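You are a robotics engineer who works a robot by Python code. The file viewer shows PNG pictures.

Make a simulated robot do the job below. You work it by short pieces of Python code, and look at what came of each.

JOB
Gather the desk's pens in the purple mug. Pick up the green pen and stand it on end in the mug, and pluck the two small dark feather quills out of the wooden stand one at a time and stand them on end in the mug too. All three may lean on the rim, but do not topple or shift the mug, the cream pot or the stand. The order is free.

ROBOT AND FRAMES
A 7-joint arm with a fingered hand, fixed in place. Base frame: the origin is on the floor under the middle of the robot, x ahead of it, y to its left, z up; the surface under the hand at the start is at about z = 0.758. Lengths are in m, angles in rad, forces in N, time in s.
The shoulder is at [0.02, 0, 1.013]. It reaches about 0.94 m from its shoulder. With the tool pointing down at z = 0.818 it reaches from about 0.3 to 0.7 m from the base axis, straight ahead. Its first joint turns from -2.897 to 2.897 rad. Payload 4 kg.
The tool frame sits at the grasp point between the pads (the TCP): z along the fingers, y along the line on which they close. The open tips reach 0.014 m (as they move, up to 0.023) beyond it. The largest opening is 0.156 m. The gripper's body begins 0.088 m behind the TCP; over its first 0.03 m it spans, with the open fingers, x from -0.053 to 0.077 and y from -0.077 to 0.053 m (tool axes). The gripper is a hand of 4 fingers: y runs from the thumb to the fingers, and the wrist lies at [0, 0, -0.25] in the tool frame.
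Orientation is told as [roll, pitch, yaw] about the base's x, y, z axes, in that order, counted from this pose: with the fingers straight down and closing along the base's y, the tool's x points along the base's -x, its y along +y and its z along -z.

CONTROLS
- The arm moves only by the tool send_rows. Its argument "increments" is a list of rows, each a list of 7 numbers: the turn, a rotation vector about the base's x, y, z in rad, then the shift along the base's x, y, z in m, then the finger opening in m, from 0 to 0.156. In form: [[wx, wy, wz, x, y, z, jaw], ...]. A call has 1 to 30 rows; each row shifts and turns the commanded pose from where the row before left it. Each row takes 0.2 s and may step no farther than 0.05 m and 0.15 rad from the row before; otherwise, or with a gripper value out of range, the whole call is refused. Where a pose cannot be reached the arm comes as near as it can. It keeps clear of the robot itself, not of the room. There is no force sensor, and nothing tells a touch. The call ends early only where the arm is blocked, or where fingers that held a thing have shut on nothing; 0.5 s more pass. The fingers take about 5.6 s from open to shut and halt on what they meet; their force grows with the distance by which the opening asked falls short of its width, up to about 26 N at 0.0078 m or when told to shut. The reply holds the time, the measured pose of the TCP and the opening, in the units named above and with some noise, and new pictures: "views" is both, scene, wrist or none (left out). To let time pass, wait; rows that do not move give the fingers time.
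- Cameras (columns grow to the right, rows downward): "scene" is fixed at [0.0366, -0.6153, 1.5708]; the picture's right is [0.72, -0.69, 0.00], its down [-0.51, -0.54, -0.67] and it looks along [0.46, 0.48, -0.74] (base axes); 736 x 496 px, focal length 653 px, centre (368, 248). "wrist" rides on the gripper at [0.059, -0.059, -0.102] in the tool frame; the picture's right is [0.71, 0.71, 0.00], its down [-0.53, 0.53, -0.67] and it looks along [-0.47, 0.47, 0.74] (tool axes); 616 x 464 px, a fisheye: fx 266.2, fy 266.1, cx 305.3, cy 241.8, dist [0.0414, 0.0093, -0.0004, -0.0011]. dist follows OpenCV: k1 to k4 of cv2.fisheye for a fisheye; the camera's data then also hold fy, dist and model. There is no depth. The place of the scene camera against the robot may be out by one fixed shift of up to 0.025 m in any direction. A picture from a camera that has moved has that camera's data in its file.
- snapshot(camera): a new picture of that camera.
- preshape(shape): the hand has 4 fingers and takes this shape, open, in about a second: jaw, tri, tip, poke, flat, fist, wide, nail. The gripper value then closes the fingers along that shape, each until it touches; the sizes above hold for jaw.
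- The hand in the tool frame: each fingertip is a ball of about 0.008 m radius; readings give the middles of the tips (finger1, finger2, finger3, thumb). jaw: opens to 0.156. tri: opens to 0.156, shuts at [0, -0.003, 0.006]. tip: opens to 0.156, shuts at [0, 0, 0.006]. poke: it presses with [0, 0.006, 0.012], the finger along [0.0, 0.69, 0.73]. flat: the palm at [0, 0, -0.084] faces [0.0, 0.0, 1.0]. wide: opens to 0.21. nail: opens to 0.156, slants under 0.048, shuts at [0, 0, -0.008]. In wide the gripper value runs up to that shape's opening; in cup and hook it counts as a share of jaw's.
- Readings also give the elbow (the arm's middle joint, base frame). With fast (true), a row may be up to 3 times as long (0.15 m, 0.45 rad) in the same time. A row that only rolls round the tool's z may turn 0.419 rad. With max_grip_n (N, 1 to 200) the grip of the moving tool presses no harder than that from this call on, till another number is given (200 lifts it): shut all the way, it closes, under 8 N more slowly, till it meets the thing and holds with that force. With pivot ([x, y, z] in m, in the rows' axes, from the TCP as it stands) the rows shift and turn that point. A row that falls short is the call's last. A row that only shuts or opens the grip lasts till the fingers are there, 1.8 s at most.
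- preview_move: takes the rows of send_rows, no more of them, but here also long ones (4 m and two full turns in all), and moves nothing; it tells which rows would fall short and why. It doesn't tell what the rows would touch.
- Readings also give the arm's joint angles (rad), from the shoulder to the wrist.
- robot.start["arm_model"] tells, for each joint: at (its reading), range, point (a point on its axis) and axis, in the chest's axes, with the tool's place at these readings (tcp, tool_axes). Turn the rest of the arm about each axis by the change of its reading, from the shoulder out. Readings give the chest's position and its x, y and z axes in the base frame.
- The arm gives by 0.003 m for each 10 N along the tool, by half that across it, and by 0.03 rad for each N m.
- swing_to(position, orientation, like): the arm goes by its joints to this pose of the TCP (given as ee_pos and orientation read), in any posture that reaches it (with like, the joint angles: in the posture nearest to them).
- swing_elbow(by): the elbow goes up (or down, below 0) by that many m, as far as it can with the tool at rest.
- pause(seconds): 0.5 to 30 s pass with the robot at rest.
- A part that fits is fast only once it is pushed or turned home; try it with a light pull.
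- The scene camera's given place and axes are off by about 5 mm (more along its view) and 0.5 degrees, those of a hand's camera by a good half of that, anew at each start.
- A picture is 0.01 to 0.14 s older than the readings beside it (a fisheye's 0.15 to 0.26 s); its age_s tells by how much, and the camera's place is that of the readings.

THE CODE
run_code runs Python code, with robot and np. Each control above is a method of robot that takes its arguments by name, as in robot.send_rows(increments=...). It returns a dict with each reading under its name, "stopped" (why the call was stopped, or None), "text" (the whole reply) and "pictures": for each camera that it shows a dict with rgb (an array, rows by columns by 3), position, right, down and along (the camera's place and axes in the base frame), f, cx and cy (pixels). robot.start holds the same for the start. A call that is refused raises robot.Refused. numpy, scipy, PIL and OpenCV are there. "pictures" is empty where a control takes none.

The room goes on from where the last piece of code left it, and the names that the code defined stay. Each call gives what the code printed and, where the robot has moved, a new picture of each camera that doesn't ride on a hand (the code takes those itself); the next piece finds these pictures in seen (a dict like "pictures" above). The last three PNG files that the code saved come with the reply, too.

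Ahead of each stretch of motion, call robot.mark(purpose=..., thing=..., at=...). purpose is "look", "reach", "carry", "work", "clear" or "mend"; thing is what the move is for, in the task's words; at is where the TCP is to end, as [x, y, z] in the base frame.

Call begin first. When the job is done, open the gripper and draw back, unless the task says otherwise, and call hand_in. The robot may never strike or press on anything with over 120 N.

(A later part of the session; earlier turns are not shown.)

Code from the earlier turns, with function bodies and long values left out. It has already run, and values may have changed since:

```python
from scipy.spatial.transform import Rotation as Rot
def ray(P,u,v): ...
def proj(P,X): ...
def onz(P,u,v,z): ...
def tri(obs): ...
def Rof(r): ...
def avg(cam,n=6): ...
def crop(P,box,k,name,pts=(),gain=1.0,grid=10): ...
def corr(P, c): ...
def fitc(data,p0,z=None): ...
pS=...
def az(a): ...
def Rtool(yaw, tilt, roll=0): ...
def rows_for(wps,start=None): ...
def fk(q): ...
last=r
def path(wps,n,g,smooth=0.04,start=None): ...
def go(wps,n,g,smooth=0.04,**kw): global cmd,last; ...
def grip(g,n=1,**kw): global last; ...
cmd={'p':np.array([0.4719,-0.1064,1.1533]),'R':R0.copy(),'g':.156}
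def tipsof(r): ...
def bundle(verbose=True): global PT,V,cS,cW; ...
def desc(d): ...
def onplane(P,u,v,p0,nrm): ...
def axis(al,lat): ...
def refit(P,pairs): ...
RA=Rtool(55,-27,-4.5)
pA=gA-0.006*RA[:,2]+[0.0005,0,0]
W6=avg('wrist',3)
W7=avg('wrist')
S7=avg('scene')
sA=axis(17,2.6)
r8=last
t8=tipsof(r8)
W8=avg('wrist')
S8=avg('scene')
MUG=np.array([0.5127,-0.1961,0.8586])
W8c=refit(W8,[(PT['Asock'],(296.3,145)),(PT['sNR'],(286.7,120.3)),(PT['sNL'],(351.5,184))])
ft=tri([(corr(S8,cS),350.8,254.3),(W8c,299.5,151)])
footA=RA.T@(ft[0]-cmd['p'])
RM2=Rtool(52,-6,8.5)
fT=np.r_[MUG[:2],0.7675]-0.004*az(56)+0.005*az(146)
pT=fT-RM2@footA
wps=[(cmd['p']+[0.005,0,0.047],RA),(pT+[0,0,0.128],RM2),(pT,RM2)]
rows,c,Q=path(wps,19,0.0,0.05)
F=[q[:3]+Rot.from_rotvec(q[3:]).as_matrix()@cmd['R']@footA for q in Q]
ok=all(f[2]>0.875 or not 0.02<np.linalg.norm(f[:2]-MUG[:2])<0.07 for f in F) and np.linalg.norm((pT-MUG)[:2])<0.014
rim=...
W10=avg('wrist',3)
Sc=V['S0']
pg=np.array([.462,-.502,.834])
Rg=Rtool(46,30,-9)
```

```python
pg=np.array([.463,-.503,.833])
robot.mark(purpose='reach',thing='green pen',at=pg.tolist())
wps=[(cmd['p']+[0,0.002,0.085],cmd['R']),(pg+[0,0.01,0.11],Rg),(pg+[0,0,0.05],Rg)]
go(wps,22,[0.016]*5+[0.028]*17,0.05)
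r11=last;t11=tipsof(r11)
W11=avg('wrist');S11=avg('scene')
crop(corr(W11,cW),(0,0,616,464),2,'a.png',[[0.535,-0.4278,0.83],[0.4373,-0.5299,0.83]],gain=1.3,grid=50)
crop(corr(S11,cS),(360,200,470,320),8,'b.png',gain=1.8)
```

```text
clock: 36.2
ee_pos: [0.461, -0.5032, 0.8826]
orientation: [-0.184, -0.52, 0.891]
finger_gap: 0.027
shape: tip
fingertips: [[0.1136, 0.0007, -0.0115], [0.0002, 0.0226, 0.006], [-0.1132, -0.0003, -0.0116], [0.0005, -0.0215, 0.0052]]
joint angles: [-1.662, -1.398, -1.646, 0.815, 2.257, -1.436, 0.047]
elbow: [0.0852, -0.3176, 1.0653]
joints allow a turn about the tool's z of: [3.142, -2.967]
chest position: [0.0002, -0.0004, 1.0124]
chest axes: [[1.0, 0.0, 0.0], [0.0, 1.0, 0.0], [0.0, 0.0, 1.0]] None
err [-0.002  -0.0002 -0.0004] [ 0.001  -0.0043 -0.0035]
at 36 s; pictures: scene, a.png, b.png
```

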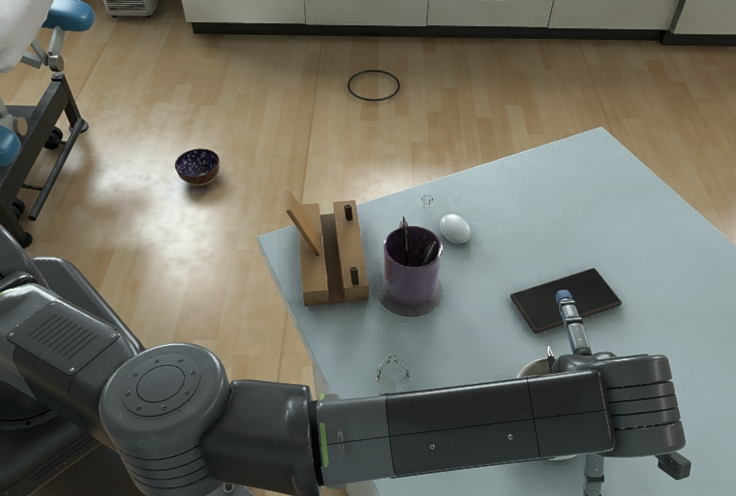

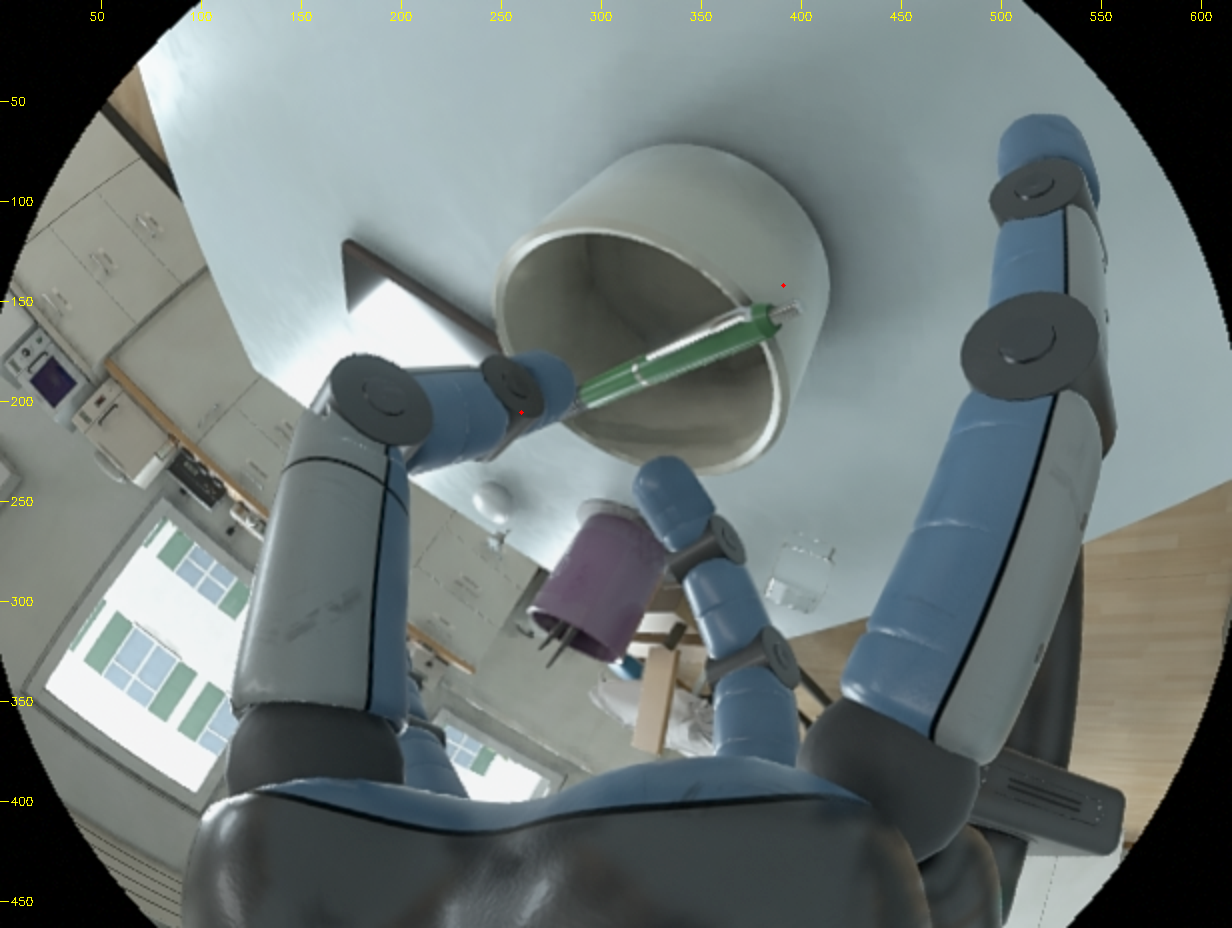

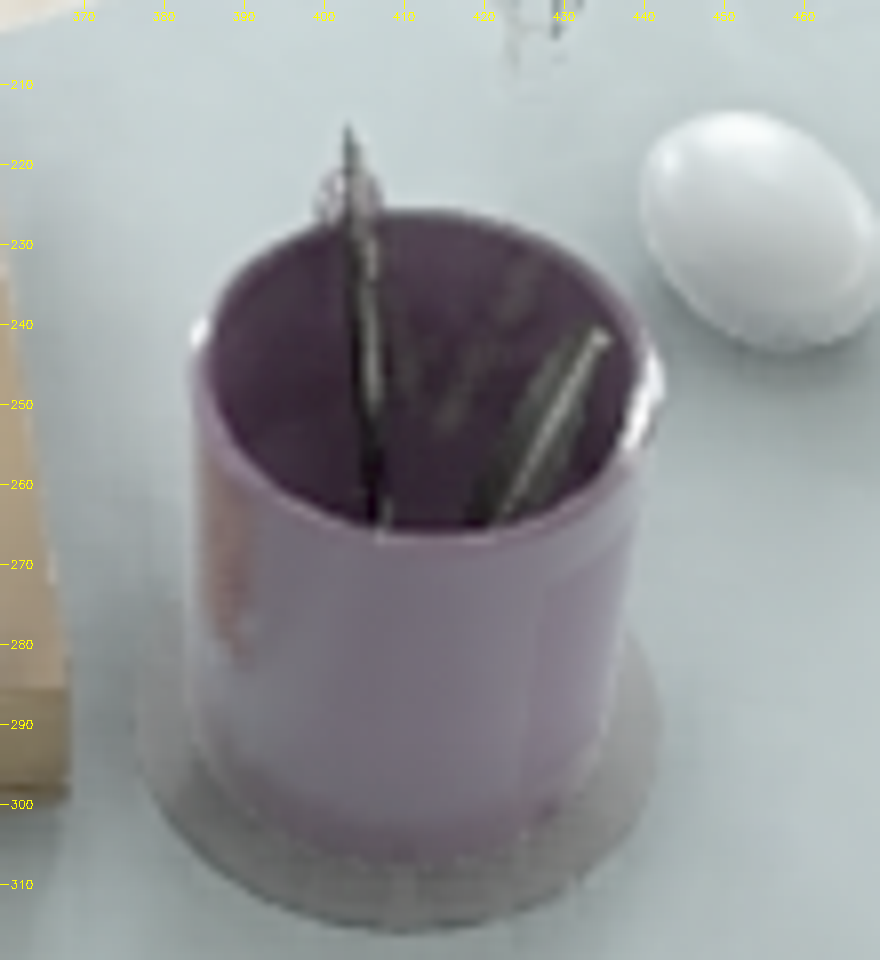

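```python
crop(corr(W11,cW),(235,100,420,250),7,'a.png',gain=1.3)
crop(corr(W11,cW),(230,235,360,385),8,'b.png',[PT['egg'],PT['board'],PT['Asock'],PT['sNR']]+rim,gain=1.3)
crop(corr(W11,cW),(110,100,260,200),7,'c.png',[PT[k] for k in ('ph1','ph2','ph3','ph4')]+[onz(V['S0'],601.5,126,.757)],gain=1.0)
print(fk(r11['joint angles'])[0],Rof(r11).T@(W11['position']-r11['ee_pos']))
```

```text
[ 0.4612 -0.5038  0.882 ] [ 0.0593 -0.0594 -0.1012]
at 36 s; pictures: a.png, b.png, c.png
```

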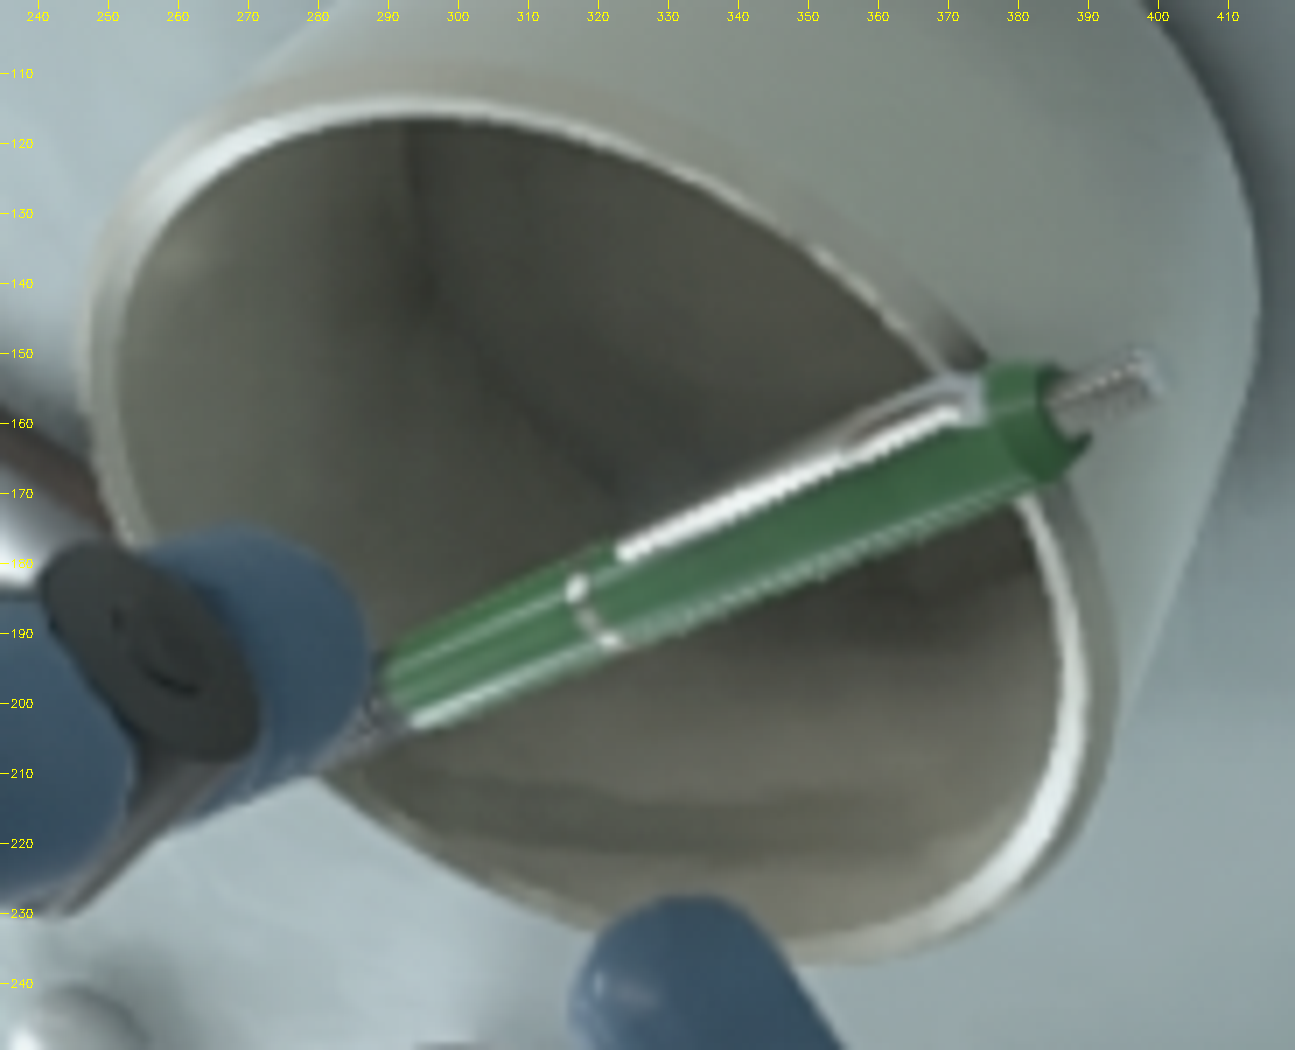

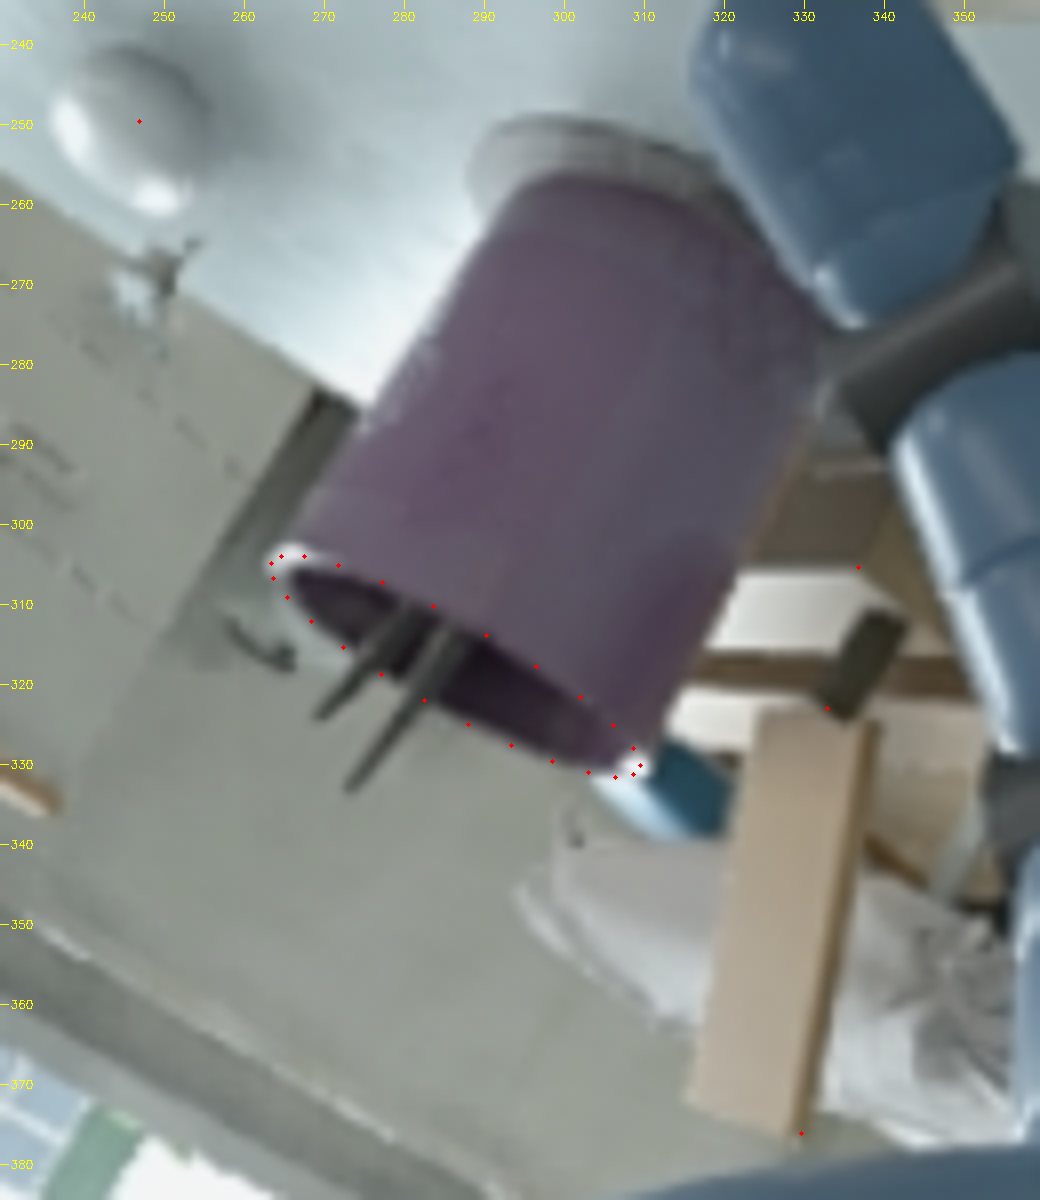

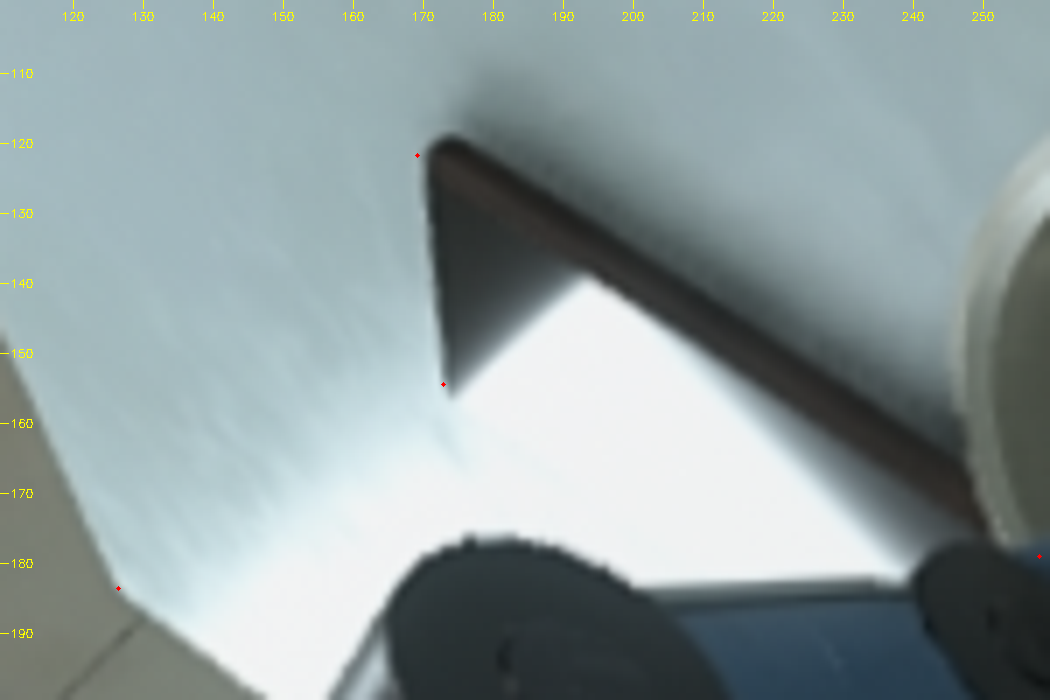

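```python
W11c=corr(W11,cW)
e1=tri([(Sc,569.6,445.5),(W11c,398.5,153.3)]);e2=tri([(Sc,559.7,401.7),(W11c,320.5,184.7)]);e3=tri([(Sc,555.2,379.3),(W11c,292,197.7)]);e4=tri([(Sc,567.7,437.5),(W11c,381,160)])
print(e1,e4,e2,e3,sep='\n')
pSi=[(518.3,388),(520.5,375),(529,364.7),(541,359.7),(570,362),(588,374),(598,390),(600.5,405),(597,417),(588,427),(577,431.5),(555,431.3),(538,423.5),(525,411)]
pWi=[(251.3,155),(253.5,138),(263,125),(280,117.7),(297,116.3),(320,120.3),(342,130.5),(360,144.5),(380.5,173),(385,186),(386.3,202),(382,218),(372,228.5),(357,233)]
pot=fitc([(Sc,pSi),(W11c,pWi)],[.48,-.48,.83,.05]);print(pot)
print('quill tips',tri([(corr(S11,cS),403,215),(W11c,273,333.5)]),tri([(corr(S11,cS),435,241),(W11c,269,324.3)]))
pz=np.mean([e[0][2] for e in (e1,e2,e3,e4)]);ptip=onz(Sc,548,345.5,pz);print(ptip,np.linalg.norm(ptip-e1[0]),np.degrees(np.arctan2(*(ptip-e1[0])[1::-1])))
print('diam',np.linalg.norm(W11c['position']-e2[0])*np.arccos(ray(W11c,317,178.3)[1]@ray(W11c,323,192.3)[1]))
def handcaps(gap,side):
    t=gap/2+.008; C=[]
    for s in (1,-1):
        P=[(0,s*t,.006),(0,s*(t+.0153),-.006),(0,s*(.036+.85*t),-.037),(0,s*.04,-.1)]; C+=[('pinch',P[i],P[i+1]) for i in range(3)]
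        P=[(s*.088,0,.006),(s*.074,0,-.048),(s*.04,0,-.1)] if side=='in' else [(s*.114,0,-.011),(s*.081,0,-.053),(s*.04,0,-.1)]
        C+=[('side',P[i],P[i+1]) for i in range(2)]
    return {k:np.concatenate([np.linspace(a,b,15) for n,a,b in C if n==k]) for k in ('pinch','side')}
def dtube(X,c,ri,ro):
    r=np.linalg.norm(X[:,:2]-c[:2],axis=1); dr=np.maximum(0,np.maximum(ri-r,r-ro)); return np.hypot(dr,np.maximum(0,X[:,2]-c[2])).min()-.009
POT=pot[0][:3];ep=(ptip-e1[0]);ep[2]=0;ep/=np.linalg.norm(ep)
for L in (.095,.1,.105,.11):
  for a in (30,35):
    R=Rtool(46,a,-7); p=ptip-L*ep-0.006*R[:,2]-[0,0,.001]
    o=[]
    for gp,sd in ((.027,'out'),(.01,'in')):
        H=handcaps(gp,sd); o+=[dtube(p+H[k]@R.T,POT,pot[0][3],pot[0][3]+.005) for k in H]+[(p+H['side']@R.T)[:,2].min()-.009-.757]
    print(L,a,np.round(o,4))
```

```text
(array([ 0.432 , -0.5308,  0.8392]), [np.float64(0.0006196906978985174), np.float64(0.000619690697898473)])
(array([ 0.4394, -0.5231,  0.8387]), [np.float64(0.0002581436742950889), np.float64(0.0002581436742948532)])
(array([ 0.4727, -0.4886,  0.8376]), [np.float64(0.0001420253861072896), np.float64(0.0001420253861072272)])
(array([ 0.4944, -0.4663,  0.8384]), [np.float64(0.00023430023122651006), np.float64(0.00023430023122635206)])
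(array([ 0.4817, -0.4811,  0.8337,  0.0515]), np.float64(0.0011190774171810978))
quill tips (array([ 0.5274, -0.161 ,  0.8855]), [np.float64(0.0007228735653189547), np.float64(0.0007228735653189887)]) (array([ 0.5239, -0.2277,  0.8855]), [np.float64(0.00028570453050444394), np.float64(0.00028570453050481934)])
[ 0.5291 -0.4298  0.8385] 0.14010566341484412 46.11111659028791
diam 0.009738157158553676
0.095 30 [0.0003 0.0607 0.0295 0.0042 0.036  0.0278]
0.095 35 [-0.0003  0.0601  0.0204  0.0034  0.0319  0.0214]
0.1 30 [-0.0013  0.0656  0.0295  0.0023  0.0387  0.0278]
0.1 35 [-0.0018  0.0651  0.0204  0.0016  0.0369  0.0214]
0.105 30 [-0.0031  0.066   0.0295  0.0003  0.0395  0.0278]
0.105 35 [-0.0035  0.07    0.0204 -0.0003  0.0419  0.0214]
0.11 30 [-0.0051  0.066   0.0295 -0.002   0.0407  0.0278]
0.11 35 [-0.0053  0.0738  0.0204 -0.0024  0.0469  0.0214]
at 36 s; pictures: none, as the robot has not moved
```

```python
cmd['p']=np.array([0.4613,-0.5033,0.8824])
Rg=Rtool(46,30,-3.5); L=0.100
pg=ptip-L*ep-0.006*Rg[:,2]+[0,0,.0003]
H=handcaps(.022,'out');print(pg,dtube(pg+H['pinch']@Rg.T,POT,.0515,.0565),np.linalg.norm(pg-.25*Rg[:,2]-[.02,0,1.013]))
robot.mark(purpose='reach',thing='green pen',at=pg.tolist())
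go([(pg+[0,0,.022],Rg),(pg,Rg)],8,0.022,0.08)
r12=last;t12=tipsof(r12)
W12=avg('wrist')
crop(corr(W12,cW),(215,110,455,310),5,'a.png',[e1[0],e2[0],e3[0],e4[0],ptip,ptip-L*ep,t12[1],t12[3]],gain=1.3)
print(t12)
```

```text
[ 0.4575 -0.5039  0.844 ] 0.002567370522598889 0.6784858979443807
clock: 38.1
ee_pos: [0.4592, -0.5037, 0.8445]
orientation: [-0.068, -0.525, 0.838]
finger_gap: 0.0217
shape: tip
fingertips: [[0.1136, 0.0007, -0.0115], [-0.0001, 0.0191, 0.0063], [-0.1151, 0.0005, -0.0105], [-0.0004, -0.0186, 0.006]]
joint angles: [-1.773, -1.463, -1.67, 0.621, 2.241, -1.536, 0.0]
elbow: [0.1227, -0.3125, 1.0442]
joints allow a turn about the tool's z of: [3.142, -2.967]
chest position: [0.0002, -0.0004, 1.0124]
chest axes: [[1.0, 0.0, 0.0], [0.0, 1.0, 0.0], [0.0, 0.0, 1.0]] None
err [0.0017 0.0002 0.0005] [ 0.0033 -0.      0.0012]
[array([ 0.3885, -0.58  ,  0.7974]), array([ 0.448 , -0.4883,  0.838 ]), array([ 0.5214, -0.4327,  0.9112]), array([ 0.4751, -0.5144,  0.8406])]
at 38 s; pictures: scene, a.png
```

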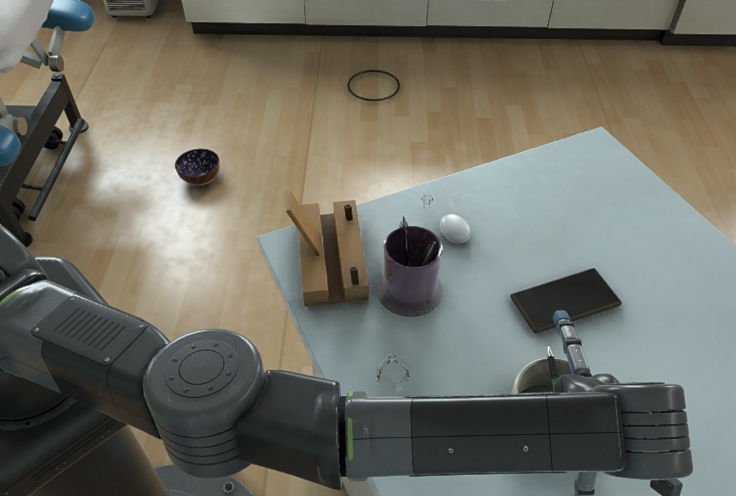

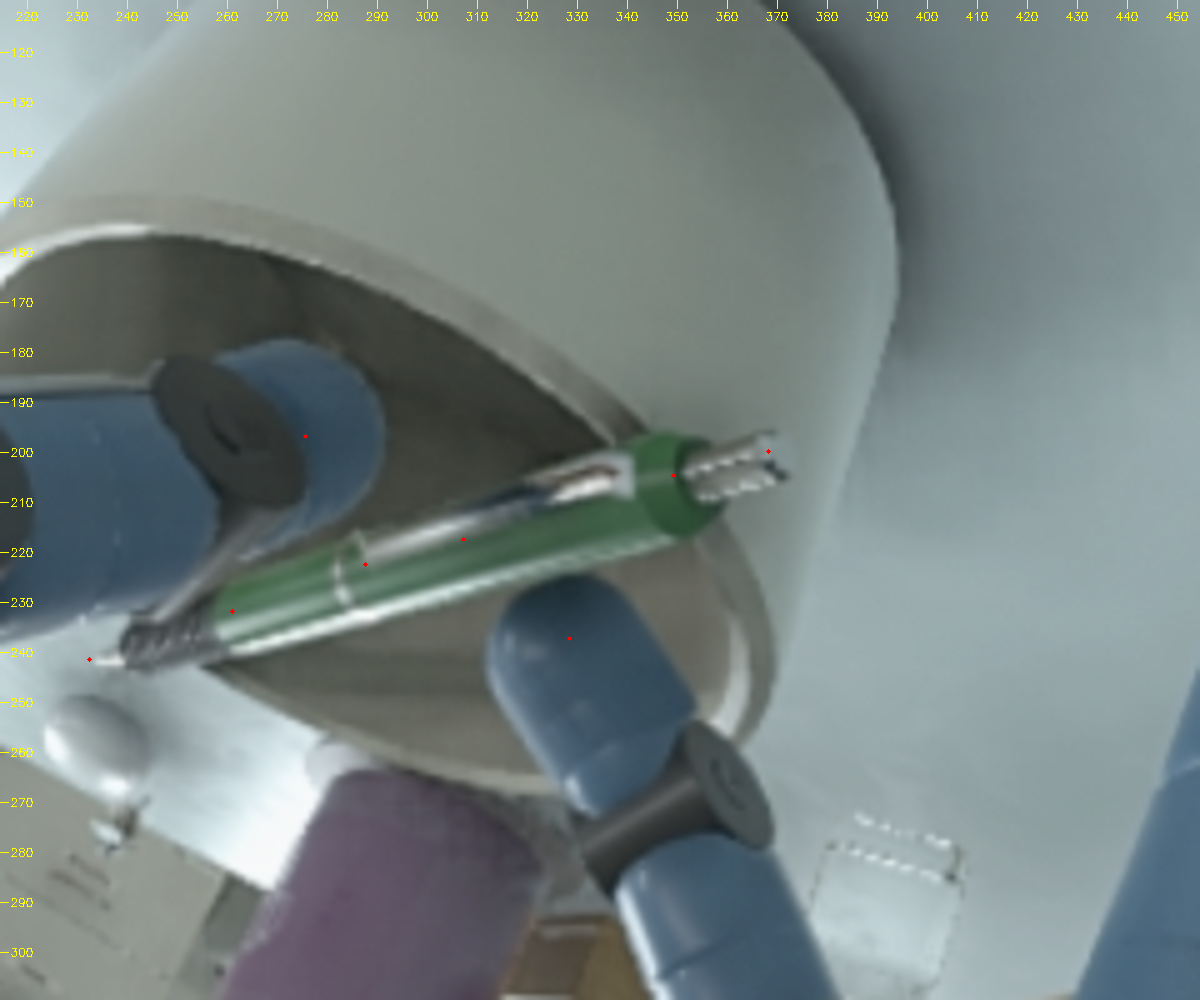

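```python
grip(0.0,max_grip_n=8)
r13=last;t13=tipsof(r13)
W13=avg('wrist')
crop(corr(W13,cW),(215,110,455,310),5,'a.png',[e1[0],e2[0],e3[0],e4[0],ptip,ptip-L*ep,t13[1],t13[3]],gain=1.3)
```

```text
clock: 39.8
ee_pos: [0.4591, -0.5038, 0.8445]
orientation: [-0.068, -0.525, 0.838]
finger_gap: 0.0087
shape: tip
fingertips: [[0.1003, 0.0002, -0.0009], [-0.0008, 0.0118, 0.0065], [-0.1002, -0.0004, -0.0021], [0.0003, -0.0106, 0.006]]
joint angles: [-1.773, -1.463, -1.67, 0.623, 2.241, -1.536, 0.0]
elbow: [0.1227, -0.3125, 1.0442]
joints allow a turn about the tool's z of: [3.142, -2.967]
chest position: [0.0002, -0.0004, 1.0124]
chest axes: [[1.0, 0.0, 0.0], [0.0, 1.0, 0.0], [0.0, 0.0, 1.0]] None
at 40 s; pictures: scene, a.png
```

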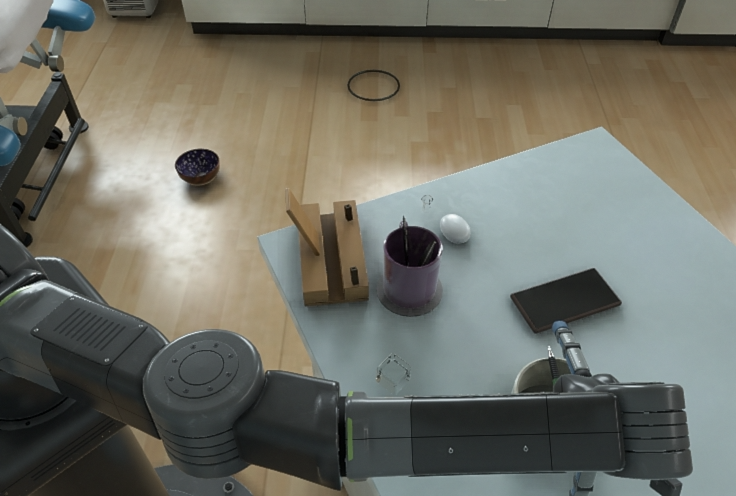

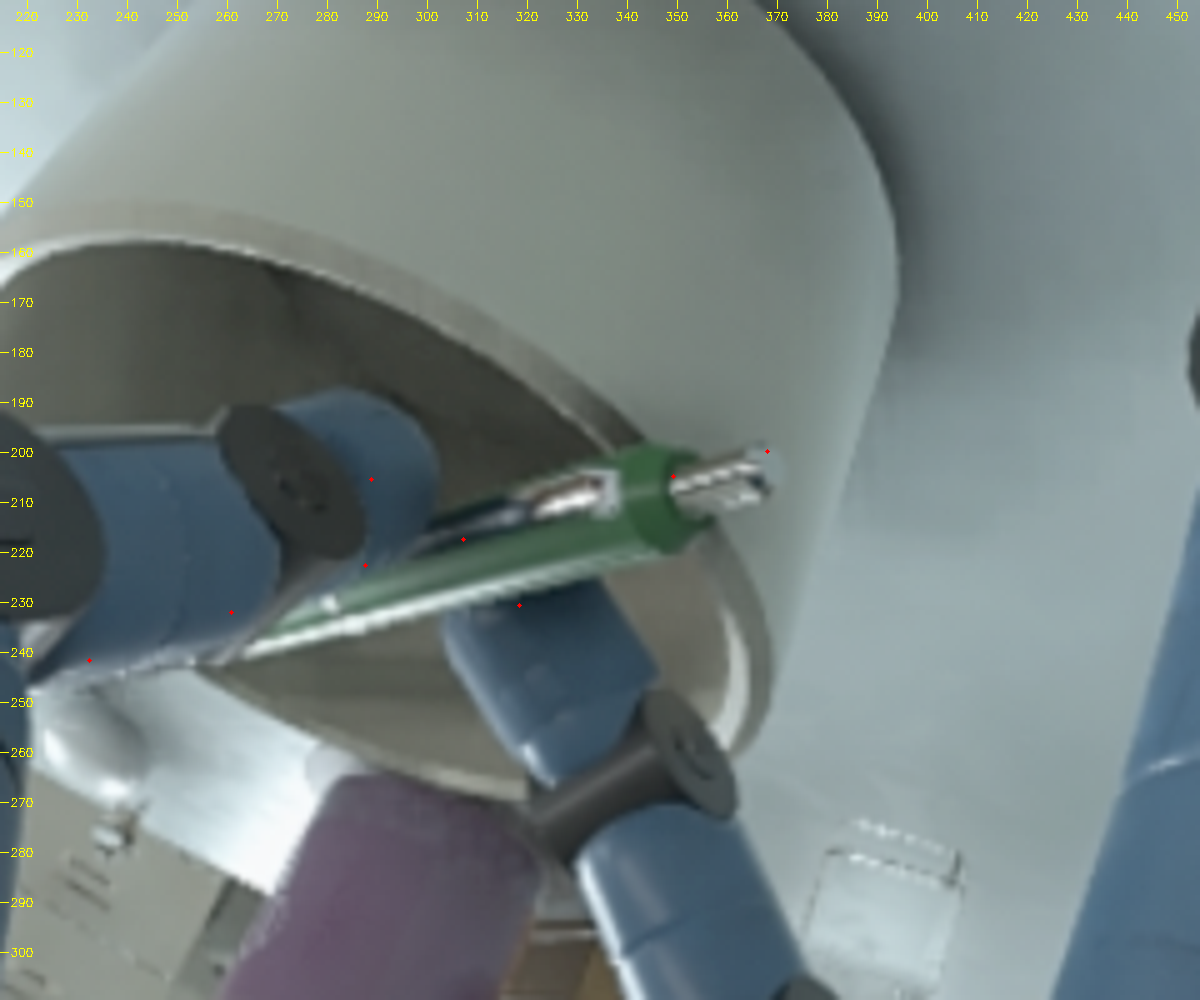

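```python
robot.mark(purpose='carry',thing='green pen',at=[0.505,-0.198,0.872])
go([(pg+[-0.006,0.008,.04],Rg)],6,0.0)
r14=last;t14=tipsof(r14)
W14=avg('wrist');S14=avg('scene')
crop(corr(W14,cW),(215,110,455,310),5,'a.png',gain=1.3)
crop(corr(S14,cS),(500,290,620,400),8,'b.png',[ptip+[-0.006,0.008,.04]]+t14,gain=1.3)
```

```text
clock: 41.5
ee_pos: [0.4531, -0.4953, 0.8851]
orientation: [-0.068, -0.525, 0.838]
finger_gap: 0.0087
shape: tip
fingertips: [[0.0923, -0.0001, 0.004], [-0.0008, 0.0118, 0.0065], [-0.09, 0.0004, 0.0051], [-0.0002, -0.0124, 0.006]]
joint angles: [-1.726, -1.407, -1.634, 0.7, 2.246, -1.566, 0.059]
elbow: [0.1087, -0.3125, 1.0648]
joints allow a turn about the tool's z of: [2.967, -2.967]
chest position: [0.0002, -0.0004, 1.0124]
chest axes: [[1.0, 0.0, 0.0], [0.0, 1.0, 0.0], [0.0, 0.0, 1.0]] None
err [0.0016 0.0006 0.0011] [ 0.0033 -0.      0.0012]
at 42 s; pictures: scene, a.png, b.png
```

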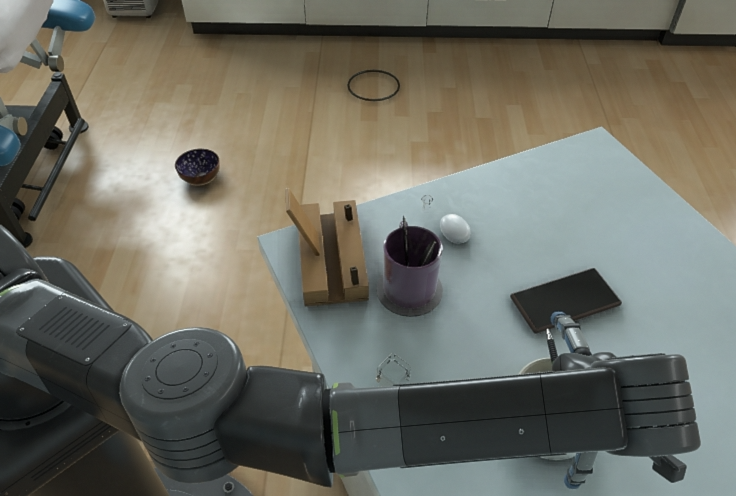

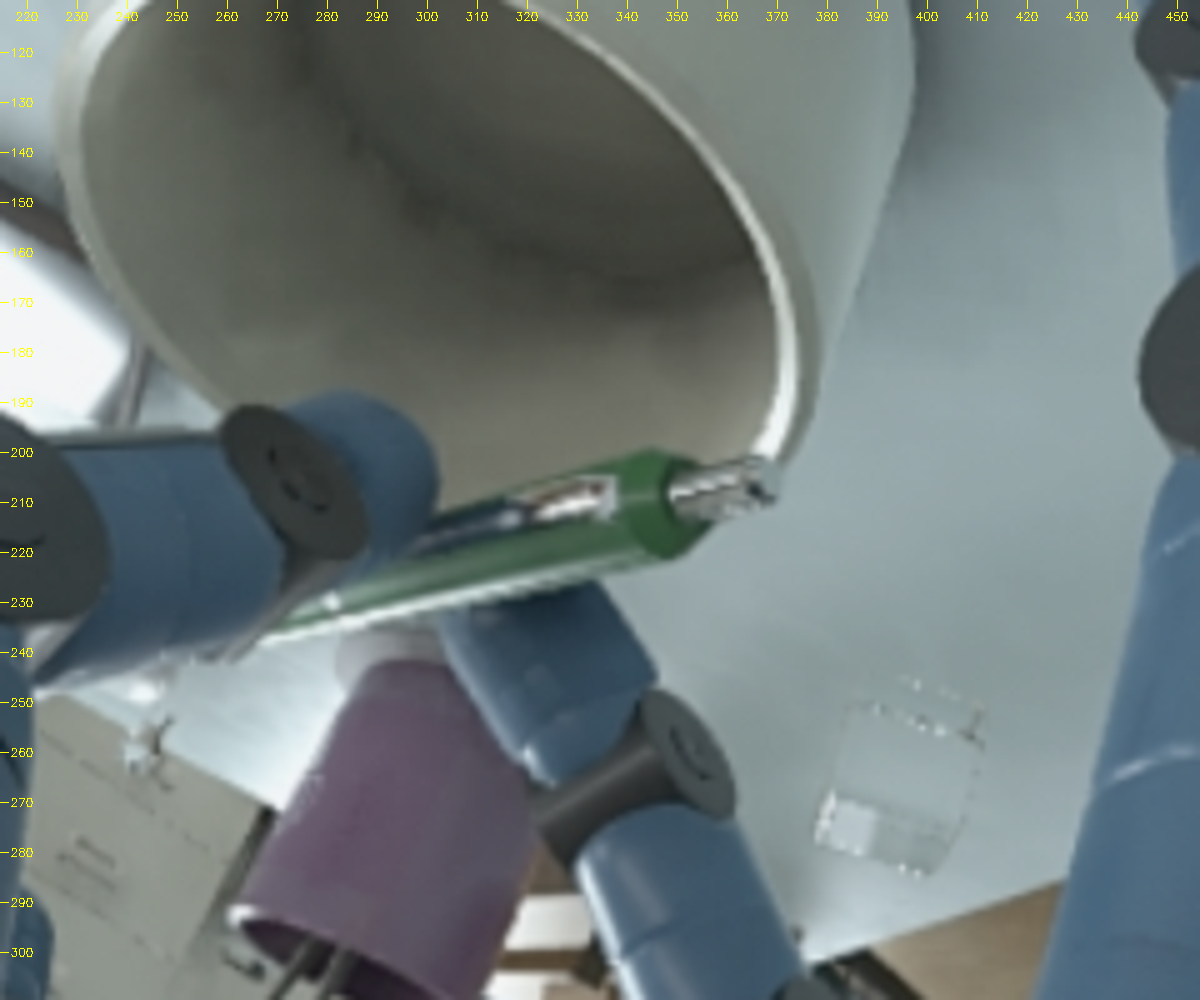

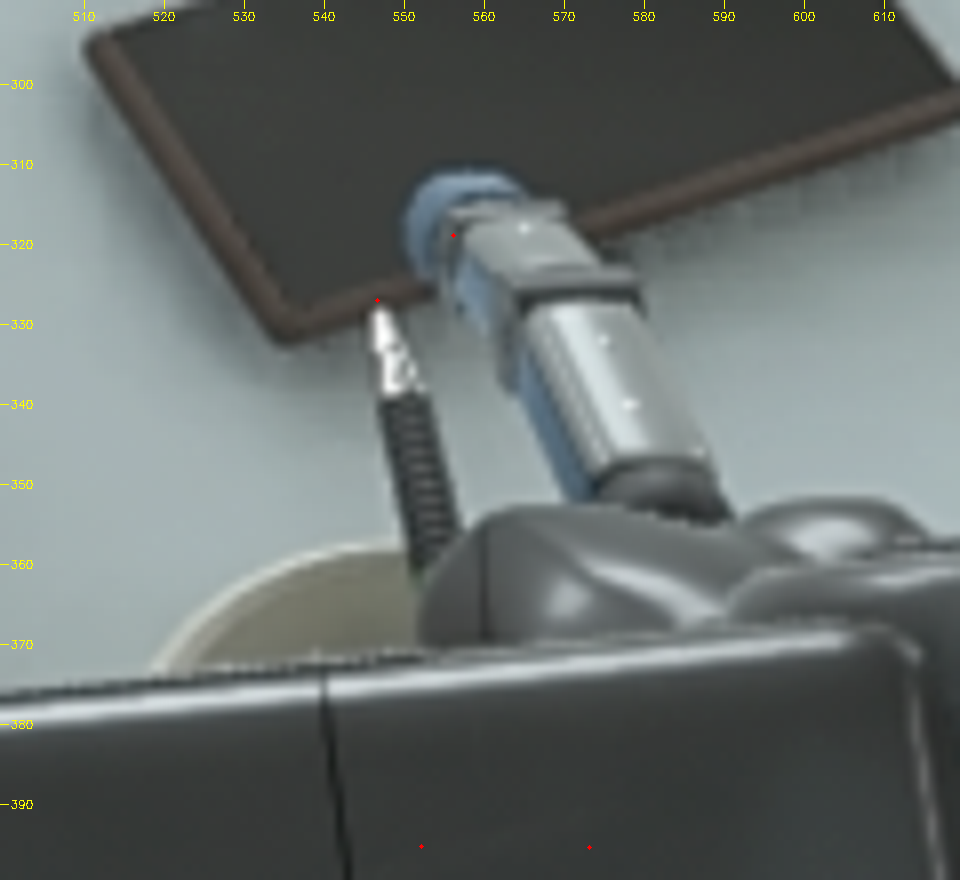

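```python
et=np.array([-np.cos(np.radians(31)),0,np.sin(np.radians(31))]); pin=np.array([0,0,.006]); penT=np.linspace(pin-.04*et,pin+.0995*et,30)
def ribbon(f,t,wd):
    s=np.linspace(0,1,25); w=np.interp(s,[0,.3,.6,.85,1],[0,.002,.012,.009,.002]); c=np.array(f)+np.outer(s,np.array(t)-f)
    return np.concatenate([c+np.outer(k*w,wd) for k in (-1,-.5,0,.5,1)])
QB=ribbon([.5142,-.1895,.766],[.5274,-.161,.8855],az(60)); QA=ribbon([.508,-.199,.766],[.5239,-.2277,.8855],az(75))
from scipy.spatial.distance import cdist
def dstand(X):
    u=(X-PT['sNR'])@az(53);v=(X-PT['sNR'])@az(143)
    def box(u0,u1,v0,v1,z): return np.sqrt(np.maximum(0,np.maximum(u0-u,u-u1))**2+np.maximum(0,np.maximum(v0-v,v-v1))**2+np.maximum(0,X[:,2]-z)**2).min()
    return min(box(0,.19,0,.1,.794),box(.005,.025,.012,.028,.82),box(.065,.125,.06,.115,.9))-.009
def clear(p,R,gp,sd):
    H=handcaps(gp,sd); a=p+H['pinch']@R.T;b=p+H['side']@R.T;n=p+penT@R.T;ab=np.r_[a,b]
    return np.array([dtube(a,MUG,.0385,.0425),dtube(b,MUG,.0385,.0425),dstand(np.r_[ab,n]),cdist(ab,QA).min()-.009,cdist(ab,QB).min()-.009,dtube(n,MUG,.037,.0425)+.004,cdist(n,np.r_[QA,QB]).min()-.005])
print('pinch-mug side-mug stand QA QB pen-mug pen-Q')
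for yaw in (174,180,186):
  for t in (50,54):
    for rp in (.009,.013):
        R=Rtool(yaw,-t); p=MUG+rp*az(yaw)-R@pin; p[2]=0.771-(R@penT[-1])[2]
        print(yaw,t,rp,(1000*clear(p,R,.009,'in')).round(),(1000*clear(p,R,.02,'out')).round()[:5],round(np.linalg.norm((p+R@penT[-1]-MUG)[:2]),3))
RP=Rtool(178,-53); pP=MUG+.011*az(178)-RP@pin; pP[2]=0.771-(RP@penT[-1])[2]
from scipy.spatial.transform import Slerp
sl=Slerp([0,1],Rot.from_matrix([Rg,RP]))
wps=[(cmd['p']+[0,.06,.075],sl(.25).as_matrix()),(pP+[-.005,-.03,.15],sl(.97).as_matrix()),(pP+[0,0,.105],RP)]
rows,c,Q=path(wps,28,0.0,0.04)
print(np.abs(np.linalg.norm(np.array(rows)[:,:3],axis=1)).max())
for q in Q:
    R=Rot.from_rotvec(q[3:]).as_matrix()@cmd['R']; print(q[:3],q[:3]+R@penT[-1],(1000*clear(q[:3],R,.009,'in')).round())
print(robot.preview_move(increments=rows+[[0,0,0,0,0,-.105,0]])['text'])
```

```text
pinch-mug side-mug stand QA QB pen-mug pen-Q
174 50 0.009 [10. 14. 14. 13.  9.  7. 16.] [ 8. 44. 26. 13.  7.] 0.025
174 50 0.013 [ 9. 18. 15. 17. 13.  3. 19.] [ 7. 48. 28. 17. 11.] 0.029
174 54 0.009 [10.  9. 14. 14. 10. 14. 10.] [ 8. 38. 23. 13.  7.] 0.018
174 54 0.013 [ 9. 13. 13. 17. 13. 10. 13.] [ 8. 42. 25. 17. 11.] 0.022
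180 50 0.009 [10. 14. 21. 12. 11.  7. 16.] [ 8. 44. 34. 11.  9.] 0.025
180 50 0.013 [ 9. 18. 22. 16. 14.  3. 20.] [ 7. 48. 34. 14. 13.] 0.029
180 54 0.009 [10.  9. 20. 12. 11. 14.  9.] [ 8. 38. 31. 11.  9.] 0.018
180 54 0.013 [ 9. 13. 20. 16. 15. 10. 13.] [ 8. 42. 33. 15. 13.] 0.022
186 50 0.009 [10. 14. 27. 10. 12.  7. 15.] [ 8. 44. 39.  9. 11.] 0.025
186 50 0.013 [ 9. 18. 28. 14. 16.  3. 19.] [ 7. 48. 36. 12. 15.] 0.029
186 54 0.009 [10.  9. 26. 11. 13. 14.  9.] [ 8. 38. 38.  9. 11.] 0.018
186 54 0.013 [ 9. 13. 27. 14. 16. 10. 13.] [ 8. 42. 41. 12. 15.] 0.022
0.12104616024624697
[ 0.4515 -0.4959  0.884 ] [ 0.523  -0.4224  0.8771] [245. 200. 268. 203. 260. 180. 186.]
[ 0.4515 -0.4947  0.8854] [ 0.5224 -0.4207  0.8781] [244. 198. 267. 201. 258. 178. 184.]
[ 0.4515 -0.4918  0.889 ] [ 0.5209 -0.4165  0.8807] [242. 195. 263. 197. 255. 174. 180.]
[ 0.4515 -0.4873  0.8946] [ 0.5184 -0.41    0.8848] [239. 190. 258. 191. 249. 168. 174.]
[ 0.4515 -0.4811  0.9024] [ 0.515  -0.4013  0.8902] [235. 183. 251. 184. 242. 161. 166.]
[ 0.4515 -0.4733  0.9122] [ 0.5105 -0.3907  0.8969] [231. 176. 243. 175. 233. 152. 156.]
[ 0.4515 -0.4638  0.9241] [ 0.505  -0.3783  0.9047] [225. 168. 235. 166. 224. 142. 146.]
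[ 0.4515 -0.4525  0.9379] [ 0.4985 -0.3646  0.9133] [220. 161. 225. 158. 214. 133. 135.]
[ 0.452  -0.4405  0.951 ] [ 0.4921 -0.3509  0.9205] [214. 155. 215. 150. 205. 124. 125.]
[ 0.4534 -0.4274  0.9601] [ 0.4867 -0.3374  0.9236] [207. 147. 204. 142. 195. 115. 115.]
[ 0.4558 -0.4135  0.9657] [ 0.4825 -0.324   0.9229] [198. 138. 191. 133. 184. 105. 104.]
[ 0.4585 -0.3993  0.9702] [ 0.4789 -0.3114  0.921 ] [189. 129. 179. 125. 173.  95.  95.]
[ 0.4613 -0.385   0.9746] [ 0.4757 -0.2999  0.919 ] [180. 121. 168. 118. 164.  86.  86.]
[ 0.464  -0.3708  0.979 ] [ 0.4729 -0.2893  0.9171] [171. 115. 158. 113. 156.  78.  79.]
[ 0.4667 -0.3566  0.9833] [ 0.4707 -0.2797  0.9153] [163. 109. 149. 109. 149.  71.  74.]
[ 0.4695 -0.3423  0.9877] [ 0.469  -0.271   0.9138] [156. 104. 141. 106. 143.  66.  69.]
[ 0.4722 -0.3281  0.9921] [ 0.4681 -0.2631  0.9127] [150. 100. 134. 104. 137.  61.  65.]
[ 0.4749 -0.3139  0.9964] [ 0.4679 -0.2558  0.912 ] [146.  97. 128. 103. 133.  57.  62.]
[ 0.4777 -0.2996  1.0008] [ 0.4685 -0.2492  0.9118] [144.  94. 124. 102. 129.  54.  59.]
[ 0.4804 -0.2854  1.0052] [ 0.4698 -0.2431  0.9122] [143.  92. 120. 101. 125.  53.  56.]
[ 0.4831 -0.2712  1.0096] [ 0.472  -0.2373  0.9132] [143.  90. 117. 100. 122.  52.  54.]
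[ 0.4859 -0.2569  1.0139] [ 0.4751 -0.2318  0.9149] [144.  89. 116.  98. 118.  52.  52.]
[ 0.4885 -0.2431  1.0172] [ 0.4787 -0.2264  0.9163] [145.  87. 115.  97. 114.  53.  49.]
[ 0.4908 -0.2307  1.0159] [ 0.4823 -0.2205  0.914 ] [144.  83. 111.  93. 108.  50.  46.]
[ 0.4929 -0.2194  1.0083] [ 0.4855 -0.2135  0.906 ] [136.  73. 102.  87.  99.  43.  41.]
[ 0.4945 -0.2097  0.9975] [ 0.4879 -0.2064  0.8951] [126.  61.  91.  81.  89.  33.  37.]
[ 0.4958 -0.2022  0.9878] [ 0.4897 -0.2007  0.8853] [117.  51.  82.  77.  82.  25.  35.]
[ 0.4966 -0.1975  0.9813] [ 0.4908 -0.1969  0.8787] [112.  45.  76.  76.  77.  20.  34.]
[ 0.4969 -0.1955  0.9786] [ 0.4913 -0.1954  0.876 ] [109.  42.  73.  75.  75.  18.  33.]
every row is in reach
fingertips at the last pose, as now bent (base frame): [[0.556, -0.199, 0.946], [0.502, -0.209, 0.872], [0.447, -0.195, 0.8], [0.503, -0.185, 0.872]]
at 42 s; pictures: scene
```

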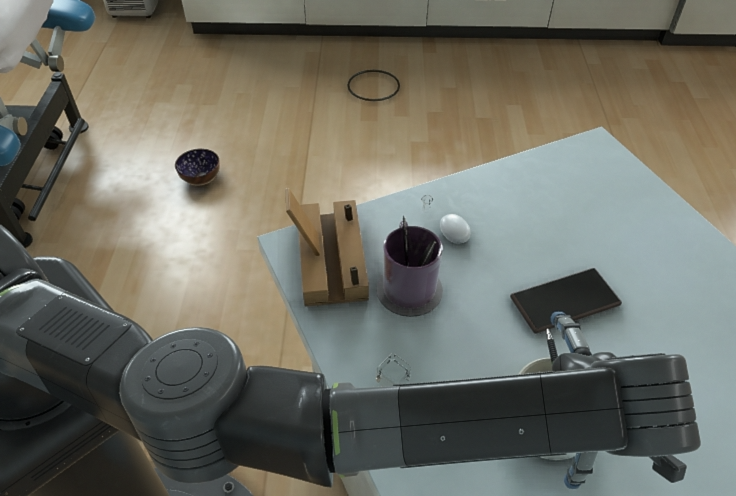

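```python
RP=Rtool(180,-54); pP=MUG+.013*az(180)-RP@pin; pP[2]=0.771-(RP@penT[-1])[2]
sl=Slerp([0,1],Rot.from_matrix([Rg,RP]))
wps=[(cmd['p']+[0,.06,.075],sl(.25).as_matrix()),(pP+[-.005,-.03,.138],sl(.97).as_matrix()),(pP+[0,0,.108],RP)]
robot.mark(purpose='carry',thing='green pen',at=pP.tolist())
go(wps,27,0.0,0.04)
r15=last;t15=tipsof(r15)
W15=avg('wrist');S15=avg('scene')
pn=np.array(r15['ee_pos'])+penT[[0,10,20,-1]]@Rof(r15).T
crop(corr(W15,cW),(100,130,420,350),4,'a.png',list(pn)+rim,gain=1.5,grid=20)
crop(corr(S15,cS),(330,150,480,320),7,'b.png',list(pn)+t15,gain=1.5)
```

```text
clock: 47.3
ee_pos: [0.4945, -0.1975, 0.9826]
orientation: [-0.008, 0.943, 3.133]
finger_gap: 0.0087
shape: tip
fingertips: [[0.093, -0.0006, 0.0037], [-0.0008, 0.0118, 0.0065], [-0.09, 0.0004, 0.0051], [0.0004, -0.0111, 0.0058]]
joint angles: [-1.161, -1.127, -1.351, 2.285, 1.559, -0.578, -0.955]
elbow: [-0.0611, -0.2818, 1.1617]
joints allow a turn about the tool's z of: [4.014, -1.92]
chest position: [0.0002, -0.0004, 1.0124]
chest axes: [[1.0, 0.0, 0.0], [0.0, 1.0, 0.0], [0.0, 0.0, 1.0]] None
err [-0.0003 -0.0014  0.001 ] [ 0.0047 -0.0005 -0.0021]
at 47 s; pictures: scene, a.png, b.png
```

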